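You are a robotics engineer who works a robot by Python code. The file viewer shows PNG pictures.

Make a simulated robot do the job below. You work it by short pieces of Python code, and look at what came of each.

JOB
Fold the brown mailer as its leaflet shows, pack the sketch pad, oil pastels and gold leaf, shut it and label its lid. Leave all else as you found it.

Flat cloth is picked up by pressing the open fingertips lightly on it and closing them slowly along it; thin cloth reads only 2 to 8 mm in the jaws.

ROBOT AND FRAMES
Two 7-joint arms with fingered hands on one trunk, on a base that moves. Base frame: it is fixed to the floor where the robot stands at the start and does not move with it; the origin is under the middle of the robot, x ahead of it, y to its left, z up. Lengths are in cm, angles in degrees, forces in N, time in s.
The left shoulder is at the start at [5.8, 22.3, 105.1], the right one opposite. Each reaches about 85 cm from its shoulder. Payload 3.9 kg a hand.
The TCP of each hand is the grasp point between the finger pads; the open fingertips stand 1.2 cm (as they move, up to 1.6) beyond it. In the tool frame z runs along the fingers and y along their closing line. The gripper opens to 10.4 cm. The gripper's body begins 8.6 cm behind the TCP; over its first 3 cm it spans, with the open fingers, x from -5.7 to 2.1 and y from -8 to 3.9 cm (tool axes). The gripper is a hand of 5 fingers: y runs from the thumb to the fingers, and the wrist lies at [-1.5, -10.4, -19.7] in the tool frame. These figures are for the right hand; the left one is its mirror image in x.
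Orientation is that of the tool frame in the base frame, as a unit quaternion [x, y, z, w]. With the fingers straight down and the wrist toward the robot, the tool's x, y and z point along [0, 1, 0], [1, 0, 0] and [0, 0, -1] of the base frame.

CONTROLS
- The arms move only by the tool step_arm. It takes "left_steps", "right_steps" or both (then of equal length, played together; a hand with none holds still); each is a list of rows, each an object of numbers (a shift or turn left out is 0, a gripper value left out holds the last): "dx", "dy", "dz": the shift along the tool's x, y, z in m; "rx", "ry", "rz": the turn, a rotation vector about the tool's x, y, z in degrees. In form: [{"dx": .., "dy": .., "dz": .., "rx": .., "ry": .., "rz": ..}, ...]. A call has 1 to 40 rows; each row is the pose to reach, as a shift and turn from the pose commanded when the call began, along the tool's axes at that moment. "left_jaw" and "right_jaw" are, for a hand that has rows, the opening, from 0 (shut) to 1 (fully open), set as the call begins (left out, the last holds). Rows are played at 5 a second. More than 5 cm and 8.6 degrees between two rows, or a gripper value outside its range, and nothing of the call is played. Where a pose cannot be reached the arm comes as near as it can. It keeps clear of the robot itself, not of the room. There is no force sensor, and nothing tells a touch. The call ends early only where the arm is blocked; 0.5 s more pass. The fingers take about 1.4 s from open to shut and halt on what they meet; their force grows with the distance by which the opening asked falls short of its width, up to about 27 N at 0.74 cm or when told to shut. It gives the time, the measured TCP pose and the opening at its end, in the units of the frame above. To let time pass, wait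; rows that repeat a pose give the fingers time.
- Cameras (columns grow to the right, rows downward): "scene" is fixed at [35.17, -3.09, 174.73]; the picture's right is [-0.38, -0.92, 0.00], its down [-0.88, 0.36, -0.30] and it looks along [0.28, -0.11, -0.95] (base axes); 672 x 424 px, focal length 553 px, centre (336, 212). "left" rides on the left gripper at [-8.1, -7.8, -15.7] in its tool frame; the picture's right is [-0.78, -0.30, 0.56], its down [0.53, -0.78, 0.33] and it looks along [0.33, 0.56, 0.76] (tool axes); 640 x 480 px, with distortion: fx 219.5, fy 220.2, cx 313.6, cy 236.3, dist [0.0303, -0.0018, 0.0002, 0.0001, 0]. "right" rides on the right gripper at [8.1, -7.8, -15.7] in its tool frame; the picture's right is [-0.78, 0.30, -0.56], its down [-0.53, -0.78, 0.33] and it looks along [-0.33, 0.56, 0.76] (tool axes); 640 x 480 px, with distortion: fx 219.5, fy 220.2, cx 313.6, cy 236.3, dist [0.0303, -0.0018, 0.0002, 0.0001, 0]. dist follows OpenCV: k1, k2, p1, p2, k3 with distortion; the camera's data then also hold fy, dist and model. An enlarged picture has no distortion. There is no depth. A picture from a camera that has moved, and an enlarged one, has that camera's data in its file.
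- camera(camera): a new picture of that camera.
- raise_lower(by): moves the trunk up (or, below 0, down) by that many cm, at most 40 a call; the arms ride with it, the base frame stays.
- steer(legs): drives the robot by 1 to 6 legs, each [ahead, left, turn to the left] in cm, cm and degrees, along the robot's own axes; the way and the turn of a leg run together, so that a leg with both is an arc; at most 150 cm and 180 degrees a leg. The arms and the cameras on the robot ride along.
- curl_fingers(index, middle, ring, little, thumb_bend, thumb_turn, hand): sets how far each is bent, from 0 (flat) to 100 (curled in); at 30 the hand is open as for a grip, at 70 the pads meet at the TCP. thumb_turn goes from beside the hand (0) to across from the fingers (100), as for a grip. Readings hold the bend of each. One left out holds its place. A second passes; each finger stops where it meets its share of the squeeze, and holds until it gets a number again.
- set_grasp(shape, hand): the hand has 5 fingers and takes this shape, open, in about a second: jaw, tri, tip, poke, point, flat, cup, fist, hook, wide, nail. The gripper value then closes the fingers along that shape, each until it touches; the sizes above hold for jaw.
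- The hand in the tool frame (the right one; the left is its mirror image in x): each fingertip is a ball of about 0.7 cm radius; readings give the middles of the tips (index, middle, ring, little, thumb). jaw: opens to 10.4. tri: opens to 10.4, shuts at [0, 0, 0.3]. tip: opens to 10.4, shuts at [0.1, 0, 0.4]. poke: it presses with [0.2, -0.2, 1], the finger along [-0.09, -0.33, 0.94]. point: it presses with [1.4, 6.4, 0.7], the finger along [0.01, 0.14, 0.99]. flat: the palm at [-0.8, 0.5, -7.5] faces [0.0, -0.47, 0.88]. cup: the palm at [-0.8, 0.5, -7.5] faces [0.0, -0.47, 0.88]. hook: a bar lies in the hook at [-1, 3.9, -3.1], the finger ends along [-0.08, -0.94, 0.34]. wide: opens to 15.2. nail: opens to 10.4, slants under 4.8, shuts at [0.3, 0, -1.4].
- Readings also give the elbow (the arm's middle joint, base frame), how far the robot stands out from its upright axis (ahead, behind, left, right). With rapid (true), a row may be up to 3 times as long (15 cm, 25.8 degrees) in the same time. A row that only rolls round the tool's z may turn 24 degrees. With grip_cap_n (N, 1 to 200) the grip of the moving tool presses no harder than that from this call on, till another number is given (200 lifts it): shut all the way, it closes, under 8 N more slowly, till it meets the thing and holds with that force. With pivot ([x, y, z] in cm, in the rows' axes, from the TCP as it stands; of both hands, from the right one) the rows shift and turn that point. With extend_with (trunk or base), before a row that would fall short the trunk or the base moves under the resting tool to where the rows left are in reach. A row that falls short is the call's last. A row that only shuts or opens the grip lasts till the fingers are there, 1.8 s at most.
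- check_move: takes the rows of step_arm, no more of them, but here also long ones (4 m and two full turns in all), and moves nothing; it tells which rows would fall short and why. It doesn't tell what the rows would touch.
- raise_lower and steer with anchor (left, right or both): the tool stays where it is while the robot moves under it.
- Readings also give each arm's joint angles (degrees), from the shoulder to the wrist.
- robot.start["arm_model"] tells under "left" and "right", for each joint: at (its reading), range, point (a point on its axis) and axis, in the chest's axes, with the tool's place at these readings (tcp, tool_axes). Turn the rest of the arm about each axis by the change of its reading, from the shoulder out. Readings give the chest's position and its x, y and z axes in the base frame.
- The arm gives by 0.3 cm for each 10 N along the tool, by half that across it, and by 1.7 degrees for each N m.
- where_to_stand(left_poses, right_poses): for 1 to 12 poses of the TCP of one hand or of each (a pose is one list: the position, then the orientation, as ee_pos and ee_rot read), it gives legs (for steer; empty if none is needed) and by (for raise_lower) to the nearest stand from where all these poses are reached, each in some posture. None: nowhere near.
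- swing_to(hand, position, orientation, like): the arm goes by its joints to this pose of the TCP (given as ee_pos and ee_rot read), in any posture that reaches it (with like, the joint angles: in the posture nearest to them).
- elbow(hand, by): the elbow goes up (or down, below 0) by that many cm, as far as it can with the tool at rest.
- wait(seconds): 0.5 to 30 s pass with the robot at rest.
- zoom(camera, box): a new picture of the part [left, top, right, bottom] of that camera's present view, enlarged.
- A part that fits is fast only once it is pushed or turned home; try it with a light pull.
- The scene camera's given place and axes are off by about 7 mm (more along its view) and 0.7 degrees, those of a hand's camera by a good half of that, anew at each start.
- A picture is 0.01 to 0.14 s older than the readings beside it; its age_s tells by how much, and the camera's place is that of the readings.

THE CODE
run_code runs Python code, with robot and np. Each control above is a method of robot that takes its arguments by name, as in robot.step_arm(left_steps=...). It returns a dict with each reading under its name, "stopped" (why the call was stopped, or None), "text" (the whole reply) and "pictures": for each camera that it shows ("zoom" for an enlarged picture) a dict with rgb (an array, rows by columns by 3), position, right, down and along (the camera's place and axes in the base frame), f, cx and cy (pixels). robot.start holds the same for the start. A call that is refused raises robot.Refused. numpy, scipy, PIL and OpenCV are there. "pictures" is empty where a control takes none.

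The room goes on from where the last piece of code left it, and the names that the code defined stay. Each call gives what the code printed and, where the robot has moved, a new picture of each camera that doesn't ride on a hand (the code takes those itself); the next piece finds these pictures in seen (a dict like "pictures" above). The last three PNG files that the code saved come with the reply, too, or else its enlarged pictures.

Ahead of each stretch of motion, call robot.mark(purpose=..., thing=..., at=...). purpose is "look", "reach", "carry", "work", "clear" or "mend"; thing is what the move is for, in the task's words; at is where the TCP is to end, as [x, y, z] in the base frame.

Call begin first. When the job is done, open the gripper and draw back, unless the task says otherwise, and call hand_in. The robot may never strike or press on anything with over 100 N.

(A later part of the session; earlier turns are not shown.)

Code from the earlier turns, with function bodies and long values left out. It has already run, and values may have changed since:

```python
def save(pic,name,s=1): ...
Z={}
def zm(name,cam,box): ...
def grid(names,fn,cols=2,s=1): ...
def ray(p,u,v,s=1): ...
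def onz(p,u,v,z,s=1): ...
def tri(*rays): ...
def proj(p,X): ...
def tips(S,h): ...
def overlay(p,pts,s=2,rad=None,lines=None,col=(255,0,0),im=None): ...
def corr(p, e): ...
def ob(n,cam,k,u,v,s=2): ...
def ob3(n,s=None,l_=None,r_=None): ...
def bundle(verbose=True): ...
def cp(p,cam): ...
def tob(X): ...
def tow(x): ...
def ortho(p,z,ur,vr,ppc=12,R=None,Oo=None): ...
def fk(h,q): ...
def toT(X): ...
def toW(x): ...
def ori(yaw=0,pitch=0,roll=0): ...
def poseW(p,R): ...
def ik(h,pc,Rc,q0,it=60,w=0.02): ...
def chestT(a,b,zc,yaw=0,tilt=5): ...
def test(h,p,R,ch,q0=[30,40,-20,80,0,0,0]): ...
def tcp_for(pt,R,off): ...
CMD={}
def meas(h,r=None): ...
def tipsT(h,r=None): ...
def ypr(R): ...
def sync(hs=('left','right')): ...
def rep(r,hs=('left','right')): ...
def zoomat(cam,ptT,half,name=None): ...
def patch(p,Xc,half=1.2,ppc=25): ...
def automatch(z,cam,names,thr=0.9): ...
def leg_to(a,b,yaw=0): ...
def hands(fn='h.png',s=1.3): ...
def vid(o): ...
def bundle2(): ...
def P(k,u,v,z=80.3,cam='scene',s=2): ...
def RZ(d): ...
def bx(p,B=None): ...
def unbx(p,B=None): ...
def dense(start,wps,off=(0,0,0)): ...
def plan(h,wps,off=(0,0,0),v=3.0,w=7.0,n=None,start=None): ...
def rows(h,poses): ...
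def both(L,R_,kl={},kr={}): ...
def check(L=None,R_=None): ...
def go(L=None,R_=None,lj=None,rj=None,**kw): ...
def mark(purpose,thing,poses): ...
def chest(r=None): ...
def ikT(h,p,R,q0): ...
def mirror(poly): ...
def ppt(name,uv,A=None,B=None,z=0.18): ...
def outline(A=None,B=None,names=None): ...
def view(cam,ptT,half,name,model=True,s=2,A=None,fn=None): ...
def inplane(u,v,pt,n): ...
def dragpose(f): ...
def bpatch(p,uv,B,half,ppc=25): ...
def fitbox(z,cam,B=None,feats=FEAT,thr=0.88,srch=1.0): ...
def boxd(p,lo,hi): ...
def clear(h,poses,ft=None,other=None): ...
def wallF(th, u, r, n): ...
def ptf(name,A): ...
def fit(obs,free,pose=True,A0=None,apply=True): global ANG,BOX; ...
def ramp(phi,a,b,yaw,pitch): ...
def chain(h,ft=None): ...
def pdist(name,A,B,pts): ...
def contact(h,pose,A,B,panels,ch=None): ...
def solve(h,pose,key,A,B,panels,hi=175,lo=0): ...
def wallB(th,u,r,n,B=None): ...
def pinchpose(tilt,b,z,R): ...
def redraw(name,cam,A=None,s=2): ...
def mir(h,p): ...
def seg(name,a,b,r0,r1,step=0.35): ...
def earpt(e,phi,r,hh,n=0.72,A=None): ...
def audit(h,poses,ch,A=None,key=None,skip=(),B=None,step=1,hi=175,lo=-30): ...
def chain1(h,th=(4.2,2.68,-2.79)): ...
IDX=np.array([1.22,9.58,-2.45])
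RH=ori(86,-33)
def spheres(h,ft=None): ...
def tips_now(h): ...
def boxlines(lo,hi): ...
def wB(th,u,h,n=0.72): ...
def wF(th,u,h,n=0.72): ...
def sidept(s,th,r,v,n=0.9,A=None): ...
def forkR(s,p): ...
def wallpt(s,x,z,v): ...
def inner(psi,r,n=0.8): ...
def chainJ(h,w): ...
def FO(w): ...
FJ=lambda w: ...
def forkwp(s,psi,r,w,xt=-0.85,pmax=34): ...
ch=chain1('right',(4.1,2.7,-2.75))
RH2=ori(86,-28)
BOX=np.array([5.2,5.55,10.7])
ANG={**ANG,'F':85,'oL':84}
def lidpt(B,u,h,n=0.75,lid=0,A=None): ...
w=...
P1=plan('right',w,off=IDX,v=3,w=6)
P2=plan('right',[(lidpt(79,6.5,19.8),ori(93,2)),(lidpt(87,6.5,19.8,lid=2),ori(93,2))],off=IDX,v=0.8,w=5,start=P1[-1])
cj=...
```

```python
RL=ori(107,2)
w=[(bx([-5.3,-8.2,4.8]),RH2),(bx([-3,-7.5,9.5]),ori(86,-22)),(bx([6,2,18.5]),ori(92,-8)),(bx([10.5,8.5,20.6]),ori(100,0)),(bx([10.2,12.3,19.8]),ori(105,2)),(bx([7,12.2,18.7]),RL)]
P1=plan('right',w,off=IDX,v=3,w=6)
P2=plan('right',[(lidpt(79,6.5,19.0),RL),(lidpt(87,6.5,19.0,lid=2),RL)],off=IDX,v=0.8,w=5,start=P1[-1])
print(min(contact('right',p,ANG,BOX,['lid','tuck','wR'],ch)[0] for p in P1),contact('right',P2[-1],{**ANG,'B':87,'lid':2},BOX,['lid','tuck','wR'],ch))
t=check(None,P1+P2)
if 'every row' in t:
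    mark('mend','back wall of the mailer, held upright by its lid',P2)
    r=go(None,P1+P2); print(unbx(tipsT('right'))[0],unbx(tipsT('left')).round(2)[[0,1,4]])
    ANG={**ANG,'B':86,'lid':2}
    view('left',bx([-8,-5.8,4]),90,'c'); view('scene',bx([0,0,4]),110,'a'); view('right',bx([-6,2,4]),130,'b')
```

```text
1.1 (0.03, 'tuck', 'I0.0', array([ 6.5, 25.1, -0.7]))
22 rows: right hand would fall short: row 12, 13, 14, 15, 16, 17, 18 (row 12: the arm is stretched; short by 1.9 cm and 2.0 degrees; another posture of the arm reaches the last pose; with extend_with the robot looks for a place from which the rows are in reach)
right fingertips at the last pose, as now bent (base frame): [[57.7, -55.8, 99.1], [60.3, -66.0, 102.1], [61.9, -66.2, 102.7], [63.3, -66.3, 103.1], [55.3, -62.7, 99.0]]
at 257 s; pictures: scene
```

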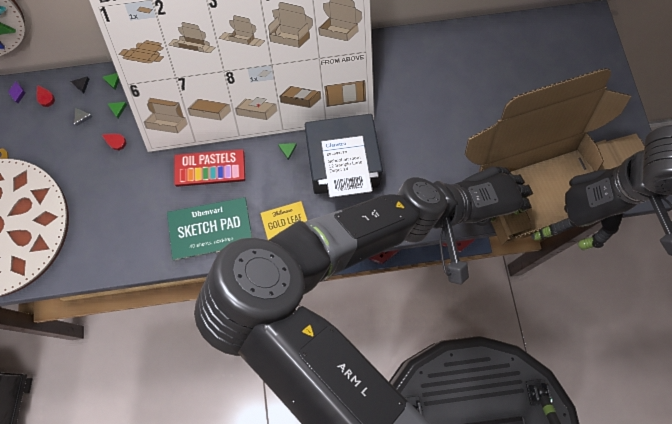

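```python
w=[(bx([-5.3,-8.2,4.8]),RH2),(bx([-3,-7.5,9.5]),ori(86,-22)),(bx([6,2,18.5]),ori(88,-8)),(bx([10.5,8.5,20.4]),ori(89,0)),(bx([10.2,12.2,19.6]),ori(90,0)),(bx([7.4,12.1,18.6]),ori(93,0))]
P1=plan('right',w,off=IDX,v=3,w=6)
P2=plan('right',[(lidpt(79,7.2,18.8),ori(97,0)),(lidpt(87,7.0,18.8,lid=2),ori(103,0))],off=IDX,v=0.8,w=5,start=P1[-1])
print(min(contact('right',p,ANG,BOX,['lid','tuck','wR'],ch)[0] for p in P1),contact('right',P2[-1],{**ANG,'B':87,'lid':2},BOX,['lid','tuck','wR'],ch))
t=check(None,P1+P2)
if 'every row' in t:
    mark('mend','back wall of the mailer, held upright by its lid',P2)
    r=go(None,P1+P2); print(unbx(tipsT('right'))[0],unbx(tipsT('left')).round(2)[[0,1,4]])
    ANG={**ANG,'B':86,'lid':2}
    view('left',bx([-8,-5.8,4]),90,'c'); view('scene',bx([0,0,4]),110,'a'); view('right',bx([-6,2,4]),130,'b')
```

```text
0.74 (-0.03, 'tuck', 'I1.8', array([ 8.4, 26. , -0.9]))
21 rows: every row is in reach
right fingertips at the last pose, as now bent (base frame): [[57.7, -56.3, 98.9], [59.6, -66.5, 102.3], [61.1, -66.9, 102.9], [62.5, -67.0, 103.3], [54.8, -63.0, 99.1]]
t 262.2
left [-4.17  2.17  4.98] [-79.2  22.   -0.3] w 2.71 err [-0.03 -0.18  0.04] 0.3deg q [  95.   40. -126.  105.    4.   11.   71.] elb [-43. -11.  37.]
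right [19.7  17.65 16.36] [102.8  -0.1  -0. ] w 5.97 err [-0.05  0.11 -0.09] 0.2deg q [  78.   23.  -46.   44.   90. -103.  -84.] elb [33. -8. 30.]
[ 6.9  7.6 18.8] [[ -7.55  -2.24   5.49]
 [ -7.4   -0.47   5.41]
 [-11.48  -1.48   3.97]]
at 262 s; pictures: scene, c.png, a.png, b.png
```

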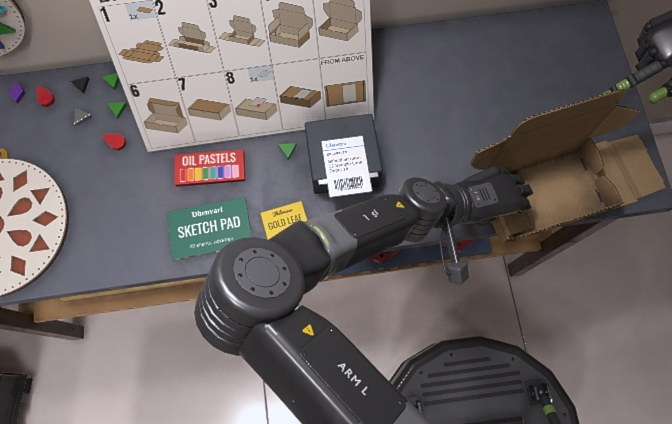

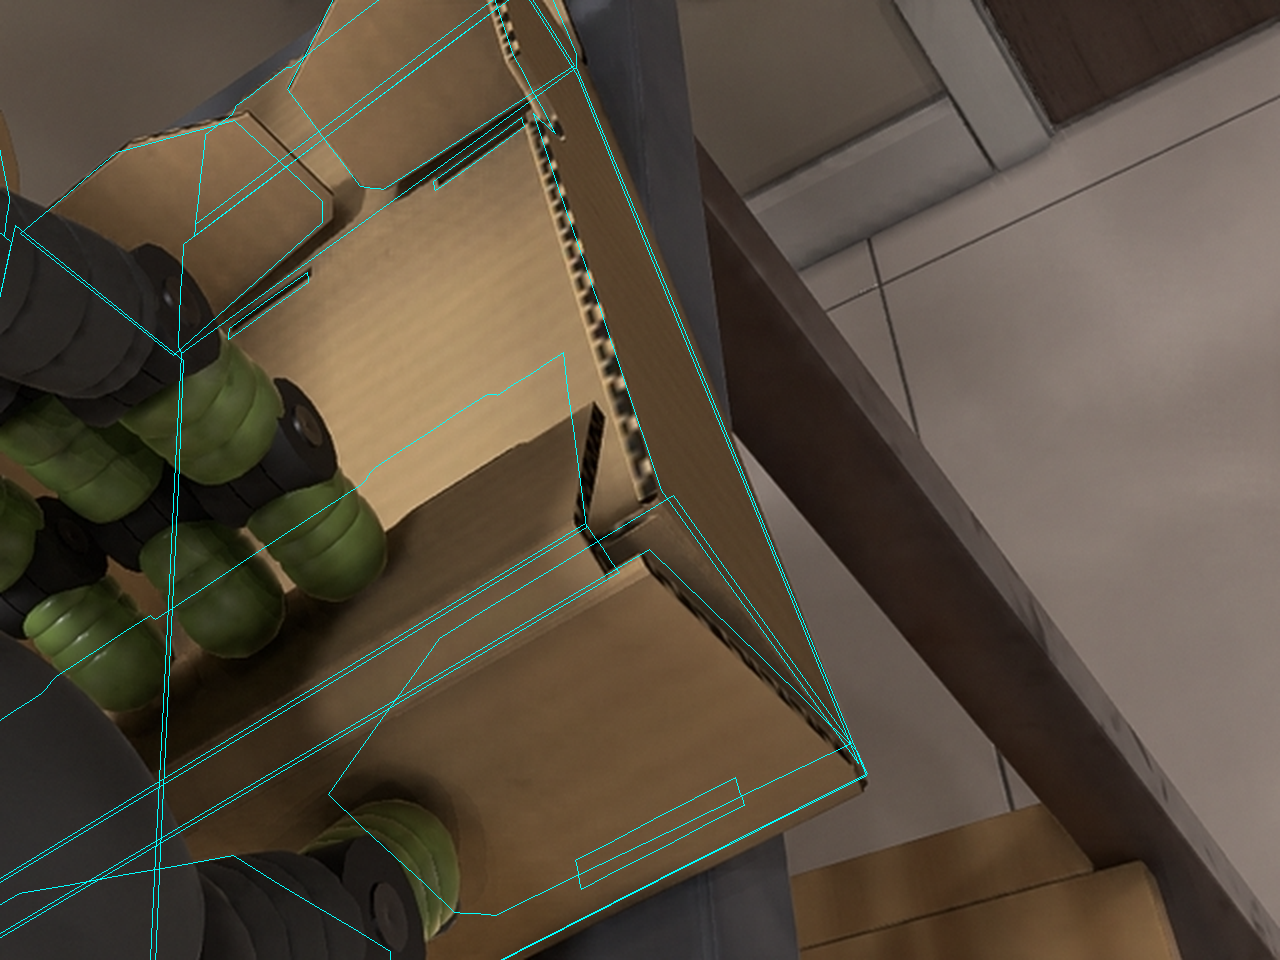

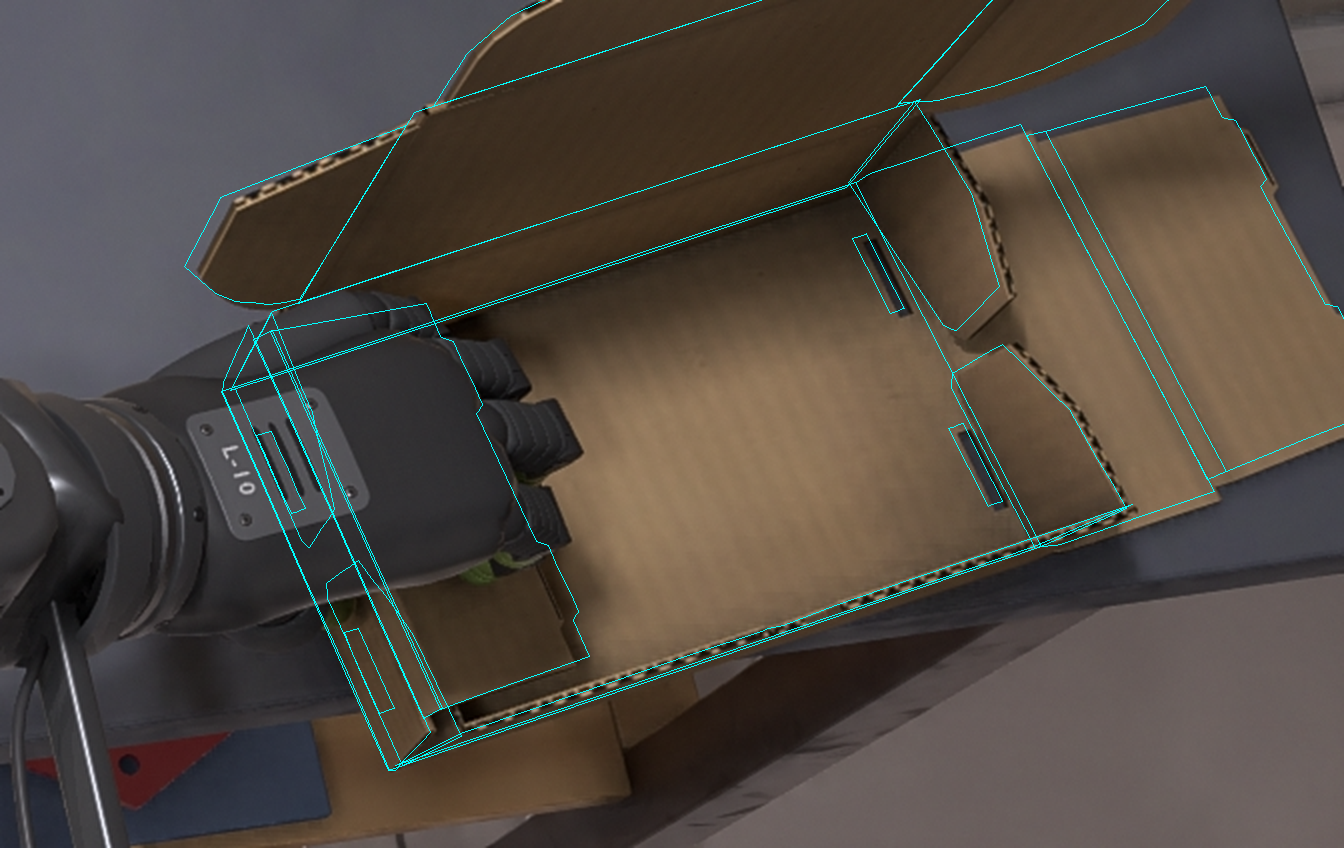

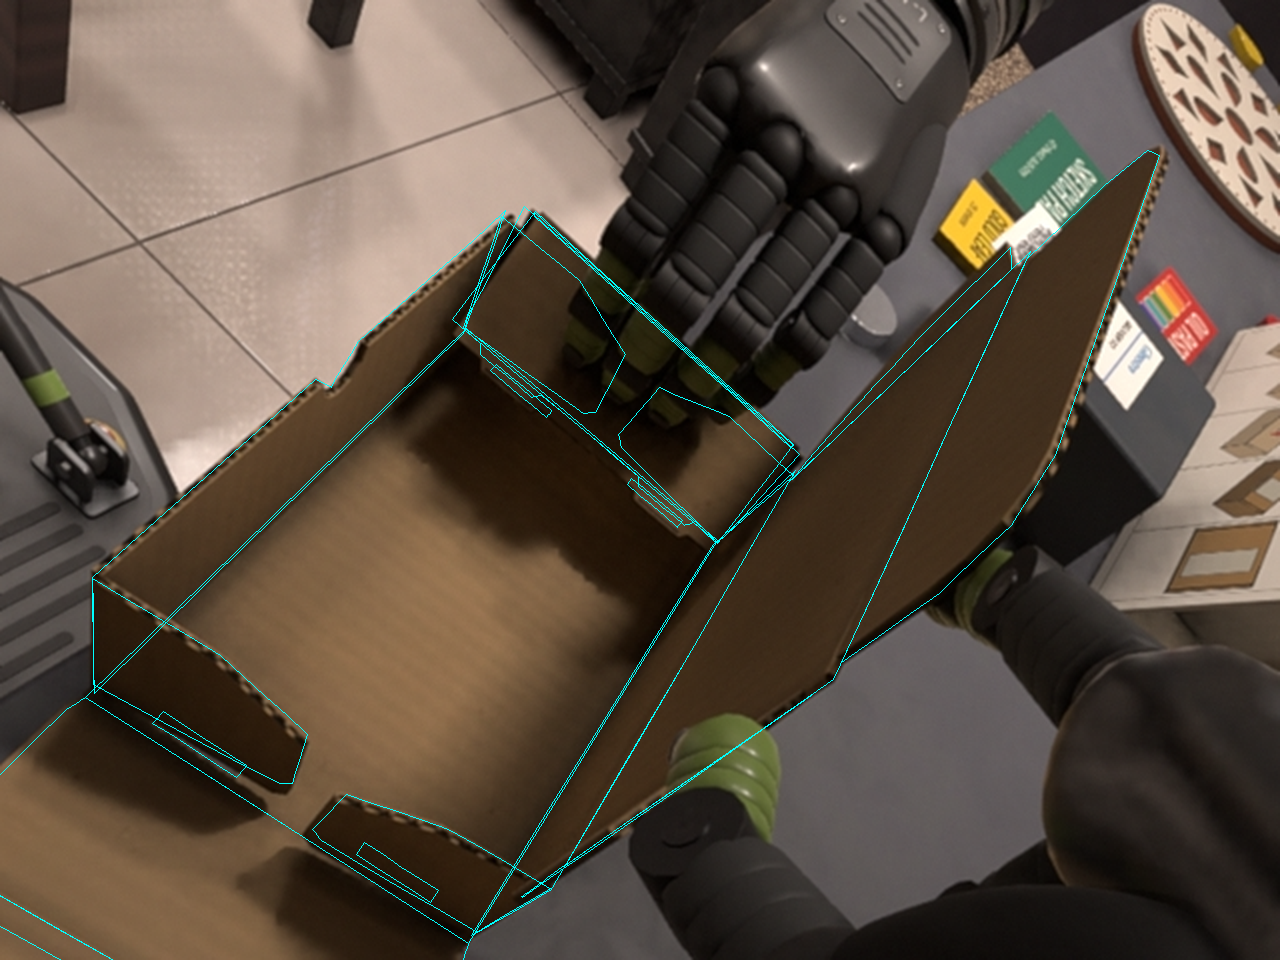

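```python
BOX=np.array([5.3,5.35,9.8]); VT=-1.3
print(unbx(tipsT('left')).round(2)[[0,1,4]])
PA=plan('left',[(wallpt('L',3.35,5.0,VT),forkR('L',19)),(wallpt('L',3.25,3.85,VT),forkR('L',12))],off=FO(2.6),v=0.4,w=2.5)
PB=plan('left',[(wallpt('L',2.4,2.65,VT),forkR('L',7))],off=FO(1.7),v=0.4,w=2.5,start=PA[-1])
print(unbx(np.array([CMD['left'][0]]+[p for p,_ in PA+PB])).round(2)); t=check(PA+PB)
if 'every row' in t:
    mark('work','left inner wall of the mailer',PB)
    r=go(PA,lj=2.6/10.4); print(unbx(tipsT('left')).round(2)[[0,1,4]])
    ANG={**ANG,'oL':89,'sL':70,'iL':71}
    view('left',bx([-8,-5.8,4]),90,'c'); view('right',bx([-8,0,3]),70,'b')
```

```text
[[ -7.58  -2.14   5.49]
 [ -7.46  -0.37   5.41]
 [-11.52  -1.44   3.97]]
[[-9.81 -1.35  4.94]
 [-9.62 -1.33  4.88]
 [-9.33 -1.32  4.78]
 [-9.05 -1.3   4.68]
 [-9.08 -1.3   4.43]
 [-9.12 -1.3   4.15]
 [-9.16 -1.3   3.9 ]
 [-9.17 -1.3   3.78]
 [-9.24 -1.3   3.62]
 [-9.37 -1.3   3.3 ]
 [-9.51 -1.3   2.98]
 [-9.57 -1.3   2.81]]
11 rows: every row is in reach
left fingertips at the last pose, as now bent (base frame): [[49.0, -41.2, 82.9], [50.7, -41.4, 82.9], [52.4, -41.4, 83.3], [53.8, -41.2, 84.4], [50.0, -37.1, 82.5]]
t 264.4
left [-3.58  2.49  4.05] [-80.2  12.1  -0.3] w 2.35 err [-0.07 -0.02  0.27] 0.3deg q [ 105.   30. -137.  103.    6.    9.   79.] elb [-38.  -8.  41.]
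right [19.74 17.65 16.36] [102.8   0.    0. ] w 5.93 err [-0.01  0.11 -0.09] 0.2deg q [  78.   23.  -46.   44.   90. -103.  -84.] elb [33. -8. 30.]
[[ -7.33  -1.91   4.02]
 [ -7.21  -0.24   4.14]
 [-10.5   -1.29   3.55]]
at 264 s; pictures: scene, c.png, b.png
```

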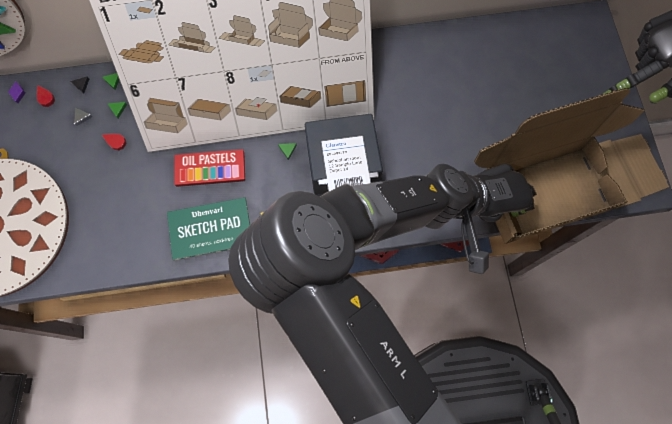

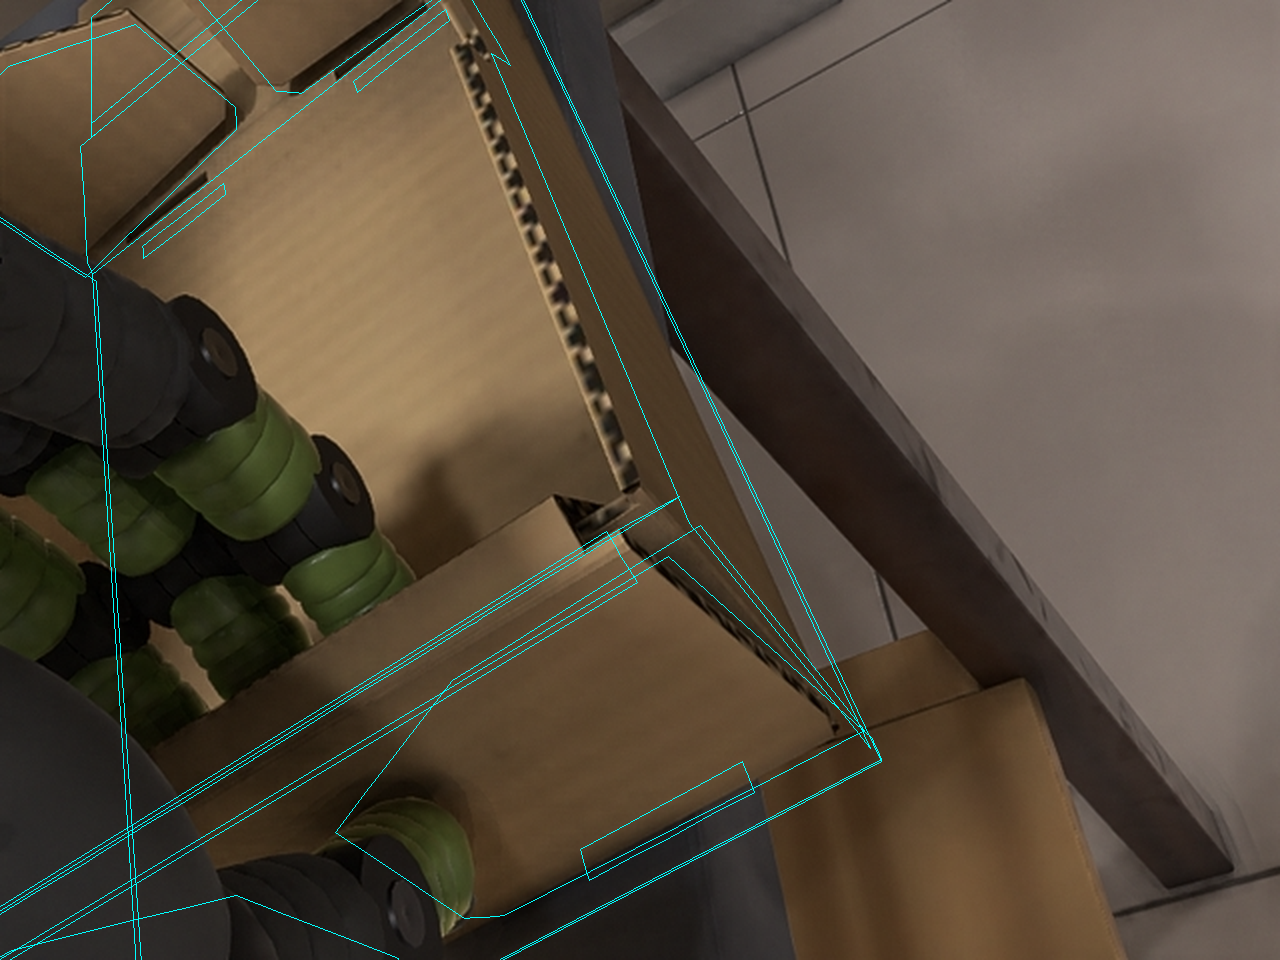

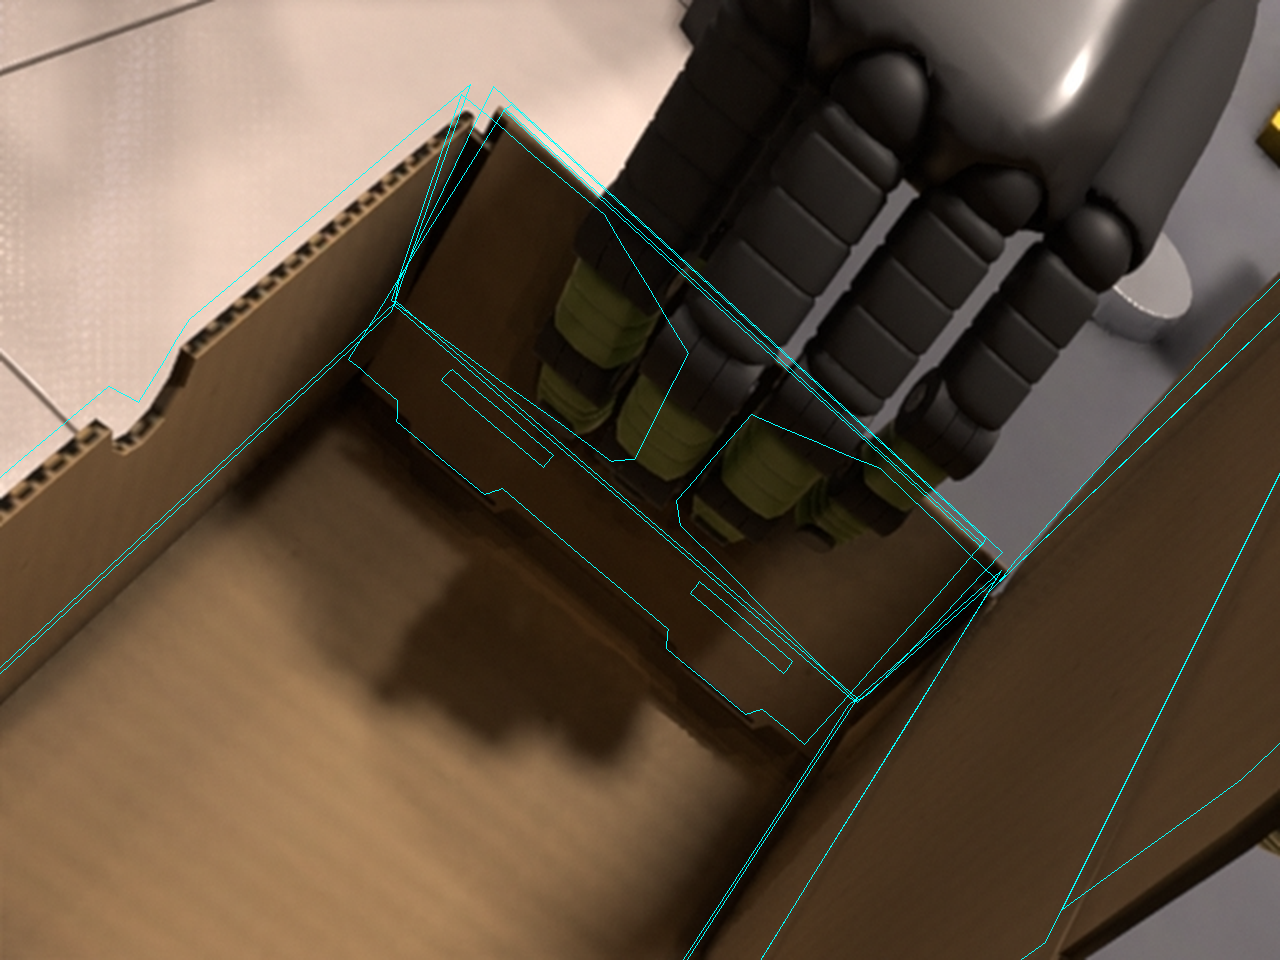

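```python
BOX=np.array([6.05,5.5,9.8]); print(unbx(CMD['left'][0]).round(2))
PC=plan('left',[(wallpt('L',0.42,2.75,VT),forkR('L',7)),(wallpt('L',0.32,2.2,VT),forkR('L',6))],v=0.3,w=2)
PC+=[PC[-1]]
t=check(PC)
if 'every row' in t:
    mark('work','left inner wall of the mailer: tabs into the slots',PC)
    r=go(PC,lj=0,grip_cap_n=10); print(unbx(tipsT('left')).round(2)[[0,1,4]]); print([ (k,r[k]) for k in r if k not in ('text','pictures') and not k.startswith(('left','right','chest'))])
    ANG={**ANG,'oL':90,'sL':90,'iL':90}
    view('left',bx([-8,-5.8,4]),90,'c'); view('right',bx([-9,0,2]),55,'b')
```

```text
[-9.94 -1.32  3.78]
8 rows: every row is in reach
left fingertips at the last pose, as now bent (base frame): [[49.1, -41.1, 82.2], [50.7, -41.3, 82.3], [52.4, -41.2, 82.6], [53.9, -41.2, 83.8], [49.9, -37.8, 82.0]]
t 266.5
left [-3.55  2.45  2.48] [-80.3   6.2  -0.2] w 1.32 err [ 0.07 -0.06  0.28] 0.3deg q [ 108.   23. -142.  102.    8.    8.   82.] elb [-35.  -7.  43.]
right [19.73 17.63 16.36] [102.8   0.    0. ] w 6.03 err [-0.03  0.1  -0.09] 0.2deg q [  78.   23.  -46.   44.   90. -103.  -84.] elb [33. -8. 30.]
[[ -8.74  -2.03   2.34]
 [ -8.68  -0.22   2.29]
 [-10.69  -1.41   2.3 ]]
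[('stopped', None), ('time_s', 266.5), ('trunk travel left (down, up)', [-28.0, 11.2]), ('robot x, y, heading', [8.09, -30.78, -15.2]), ('stands out', [67.0, 37.7, 41.4, 41.4])]
at 267 s; pictures: scene, c.png, b.png
```

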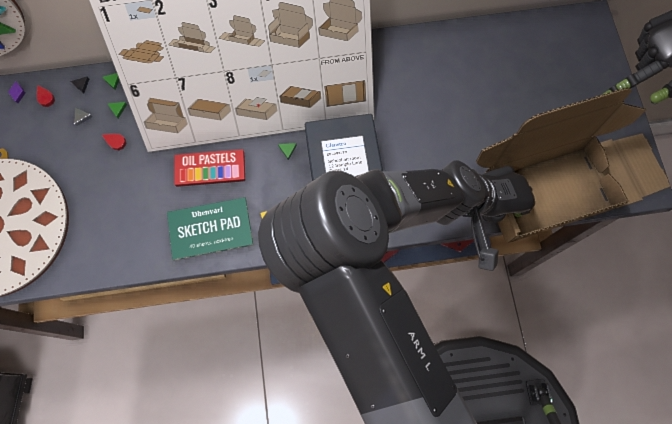

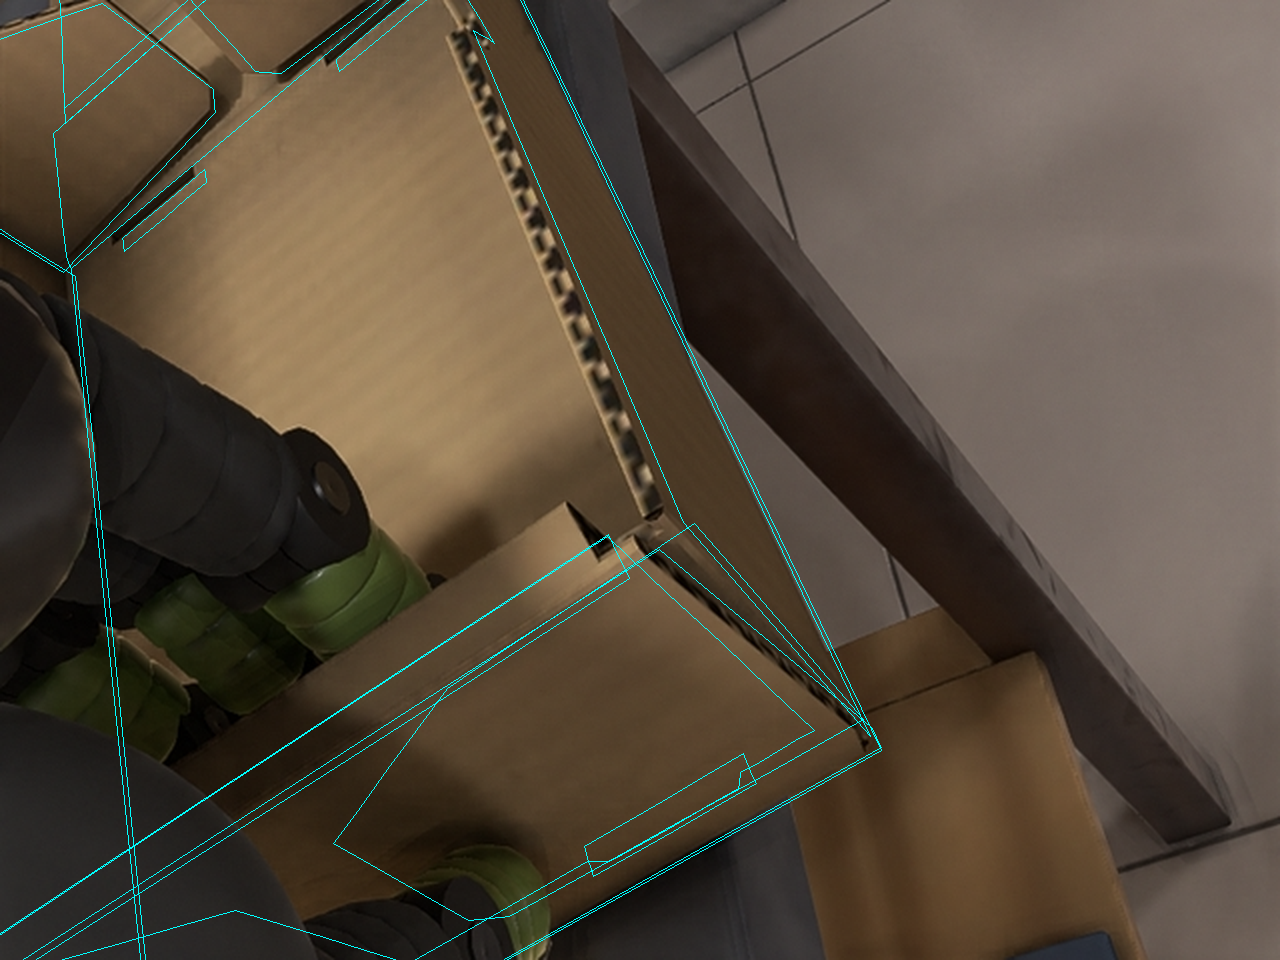

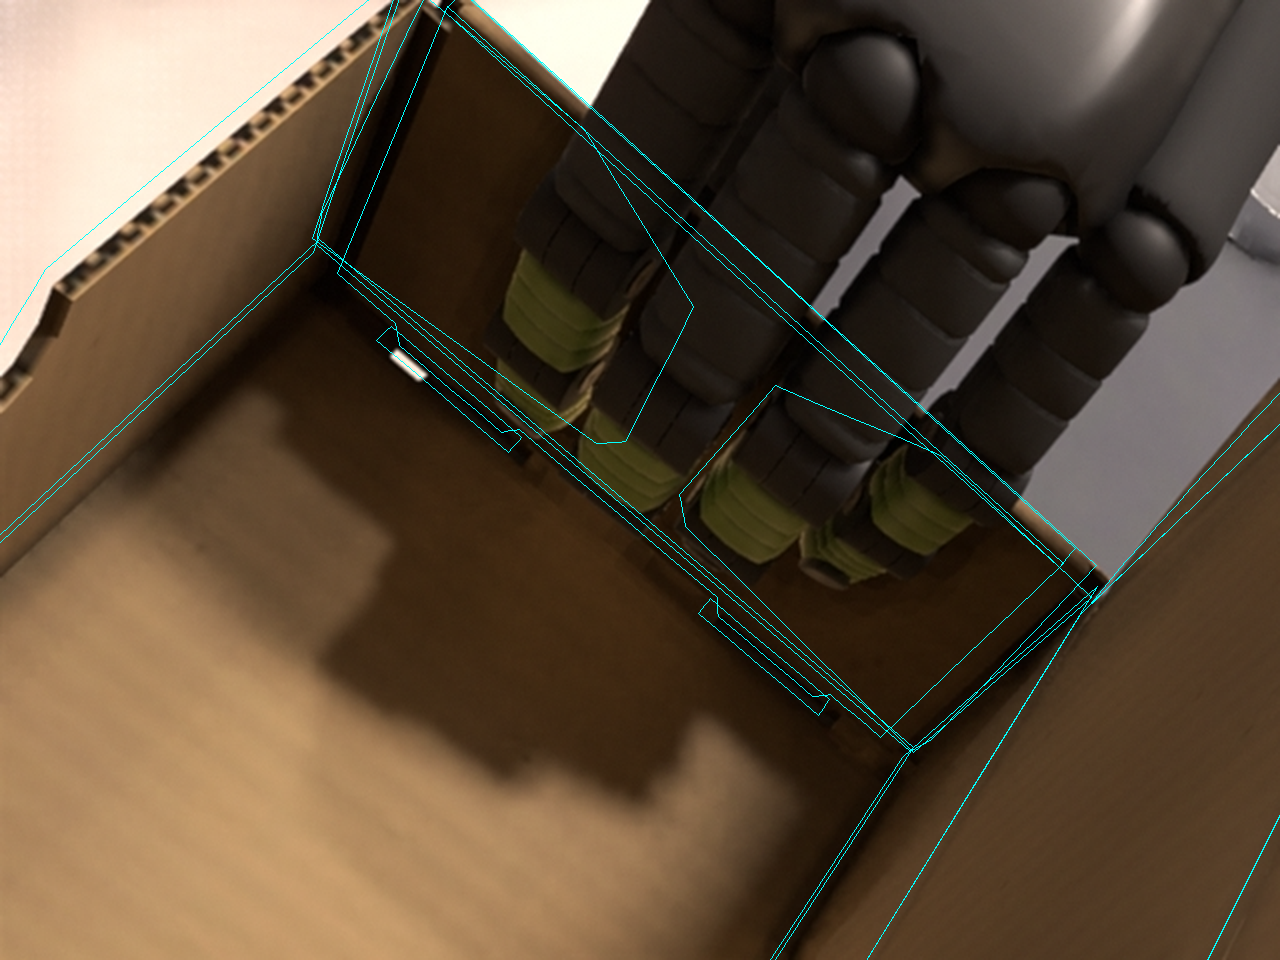

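```python
from PIL import Image
def bright(name,cam,g=0.5,model=False,s=2,A=None):
    z=dict(Z[name]); im=z['rgb'].astype(float)/255; lo=np.percentile(im,1); hi=np.percentile(im,92)
    z['rgb']=(np.clip((im-lo)/(hi-lo),0,1)**g*255).astype(np.uint8); p=cp(z,cam)
    ls=[L for L in outline(A) if ((L-p['position'])@p['along']).min()>1] if model else None
    overlay(p,None,s,lines=ls,col=(0,255,255)).save(name+'.png')
zoomat('right',bx([-9.6,0,0.4]),36,'b'); bright('b','right',0.6)
view('left',bx([-9.9,-5.6,5.6]),36,'c',model=False); view('scene',bx([-9.5,-5,4.5]),28,'a',model=False)
```

```text
at 267 s; pictures: b.png, c.png, a.png
```

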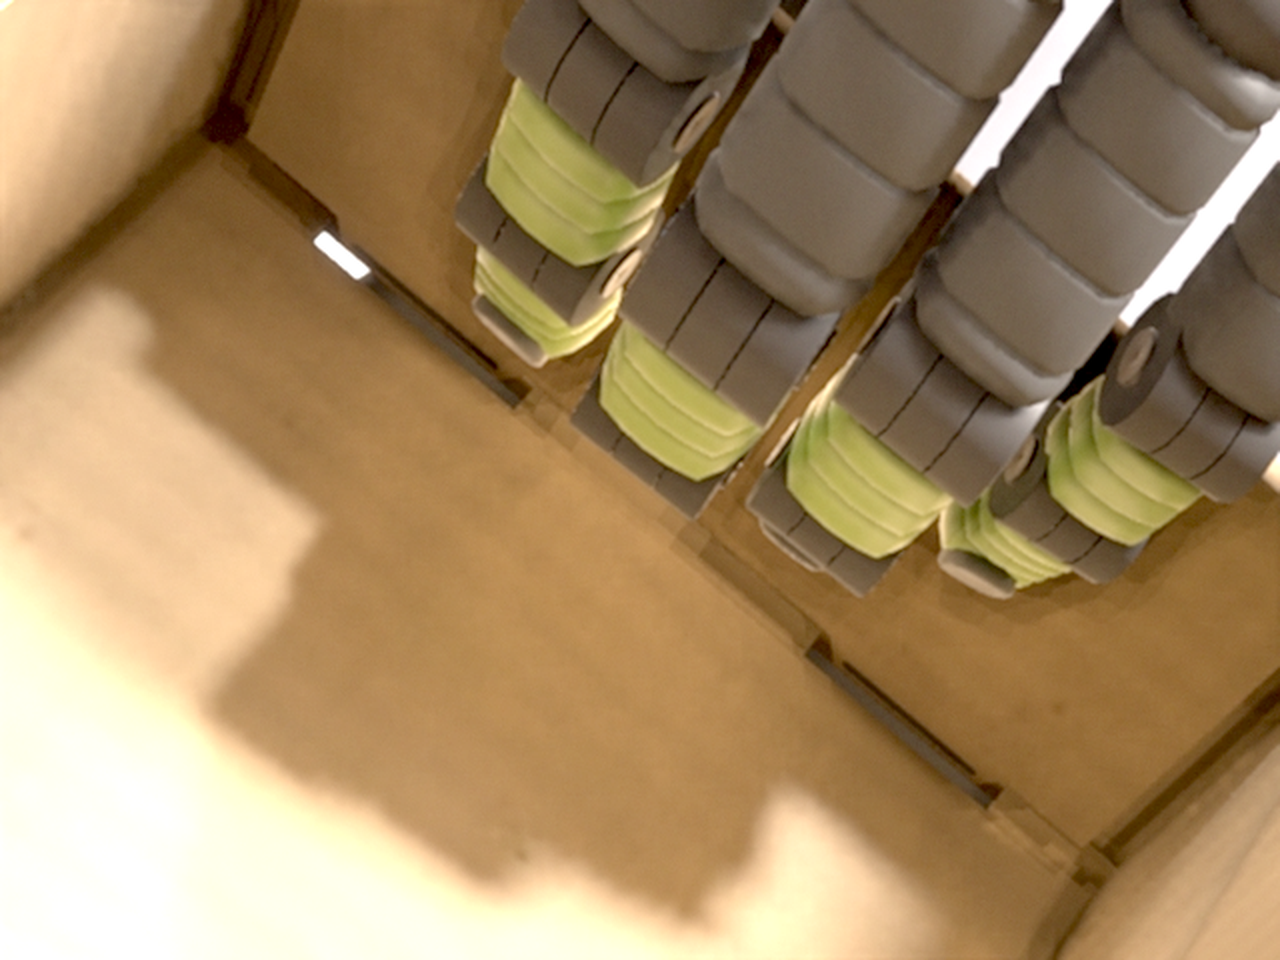

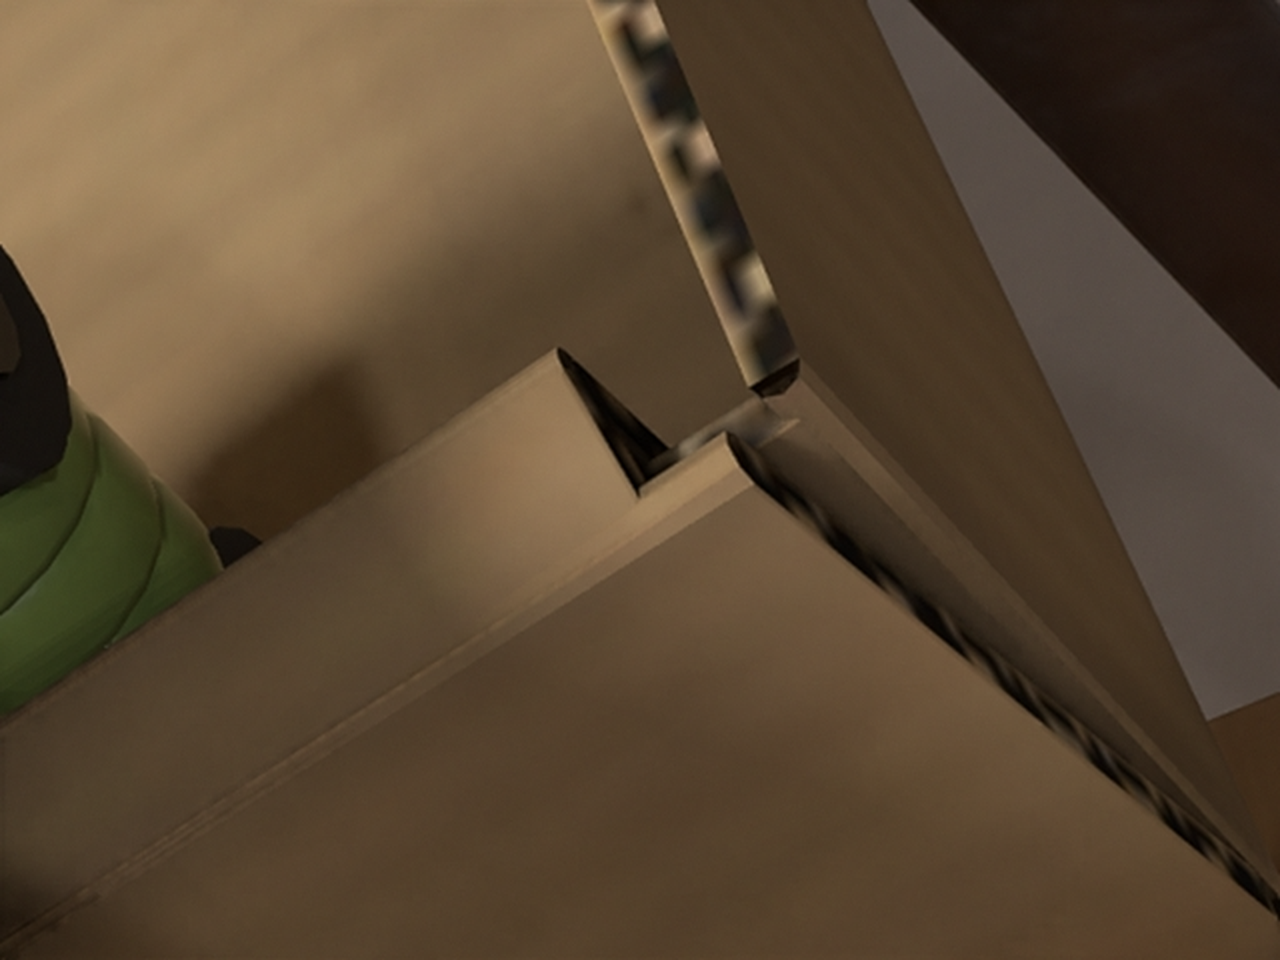

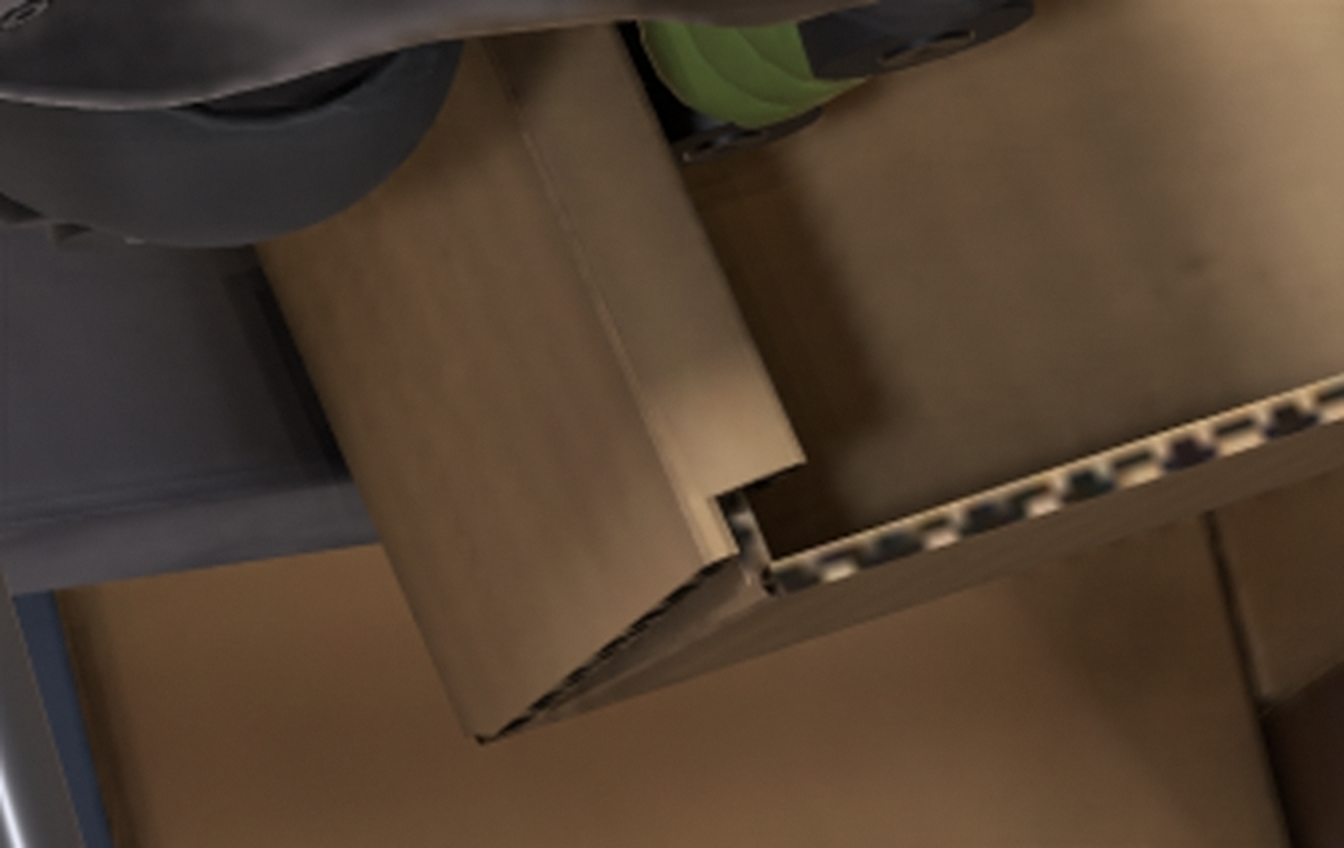

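```python
BOX=np.array([6.2,5.6,9.9]); ANG={**ANG,'F':87,'B':87,'lid':2,'sL':65,'iL':115}
RP=ori(62,-33)
w=[(bx([7.6,9.0,18.9]),ori(100,0)),(bx([10.8,8.6,19.5]),ori(95,-2)),(bx([10.2,3.5,18.5]),ori(88,-6)),(bx([3,-3.5,15]),ori(75,-18)),(bx([-7,-4.8,10.5]),ori(64,-30)),(bx([-9.8,-4.7,7.6]),RP)]
P1=plan('right',w,off=IDX,v=3,w=6)
audit('right',P1,ch,step=2); t=check(None,P1); clear('right',P1)
cj=chainJ('left',0.7); pl=np.array([CMD['left'][0]+CMD['left'][1]@c for _,c,_ in cj]); rl=np.array([r for *_,r in cj])
def handgap(pose,chR,pl=pl,rl=rl):
    pr=np.array([pose[0]+pose[1]@c for _,c,_ in chR]); rr=np.array([r for *_,r in chR]); D=np.linalg.norm(pr[:,None]-pl[None],axis=2)-rr[:,None]-rl[None]; i,j=np.unravel_index(D.argmin(),D.shape); return round(D.min(),2),chR[i][0],j
print([handgap(p,ch) for p in P1[-4:]])
print(unbx(tipsT('left')).round(2))
```

```text
0  | (1.05, 'tuck', 'I1.8')
2  | (1.09, 'tuck', 'I0.0')
4  | (3.61, 'tuck', 'I0.0')
6  | (4.76, 'wR', 'Lm0.0')
8  | (6.24, 'tuck', 'Lp0.0')
10  | (5.58, 'F', 'I0.0')
12  | (1.93, 'iL', 'I0.0')
13  | (0.84, 'iL', 'I0.0')
14 rows: every row is in reach
right fingertips at the last pose, as now bent (base frame): [[46.6, -39.5, 87.7], [43.6, -46.1, 96.1], [44.7, -47.0, 96.7], [45.9, -47.9, 97.1], [40.7, -41.7, 91.7]]
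right {'hand': (0.8, 't0', 'k0', 12)}
[(np.float64(2.66), 'I0.0', np.int64(28)), (np.float64(0.95), 'I0.0', np.int64(28)), (np.float64(0.83), 'I1.4', np.int64(28)), (np.float64(1.09), 'I2.4', np.int64(28))]
[[ -8.91  -2.09   2.34]
 [ -8.85  -0.28   2.29]
 [ -8.81   1.24   2.72]
 [ -8.88   2.81   3.77]
 [-10.85  -1.47   2.3 ]]
at 267 s; pictures: scene
```

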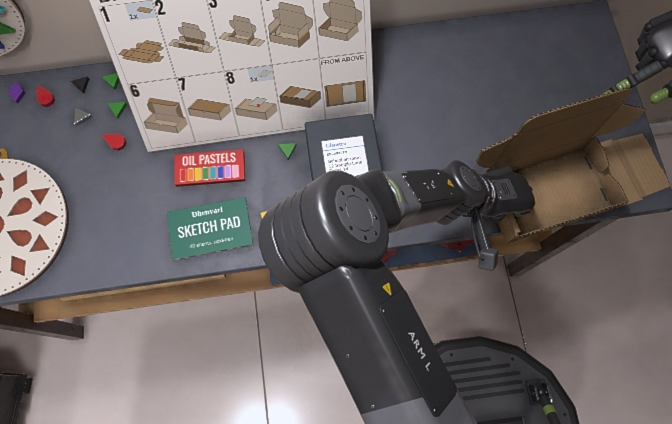

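```python
RP=ori(58,-33)
w=[(bx([7.6,9.0,18.9]),ori(100,0)),(bx([10.8,8.6,19.5]),ori(95,-2)),(bx([10.2,3.5,18.5]),ori(88,-6)),(bx([3,-4.5,15]),ori(73,-18)),(bx([-7,-6.0,10.3]),ori(60,-30)),(bx([-9.85,-4.9,7.5]),RP)]
P1=plan('right',w,off=IDX,v=3,w=6)
print([handgap(p,ch)[0] for p in P1[-4:]]); t=check(None,P1)
if 'every row' in t:
    mark('reach','top of the left wall of the mailer',P1)
    r=go(None,P1); print(unbx(tipsT('right'))[0],r['right_fingertips'][0])
    view('left',bx([-9.9,-5,6]),70,'c'); view('scene',bx([-4,0,4]),90,'a')
```

```text
[np.float64(3.32), np.float64(2.03), np.float64(1.39), np.float64(1.34)]
14 rows: every row is in reach
right fingertips at the last pose, as now bent (base frame): [[46.4, -39.5, 87.6], [43.0, -45.8, 96.0], [44.0, -46.8, 96.6], [45.1, -47.7, 97.0], [40.3, -41.2, 91.6]]
t 269.9
left [-3.54  2.42  2.44] [-80.4   6.2  -0.5] w 1.18 err [ 0.08 -0.09  0.24] 0.6deg q [ 108.   23. -142.  102.    8.    8.   82.] elb [-35.  -7.  43.]
right [ 6.   -4.93 10.64] [ 58.2 -33.1  -0. ] w 6.0 err [ 0.07 -0.08 -0.02] 0.2deg q [  72.   26.  -73.  111.   74. -100.   22.] elb [ 34. -10.  26.]
[-9.86 -5.    7.43] [1.24, 9.64, -2.46]
at 270 s; pictures: scene, c.png, a.png
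```

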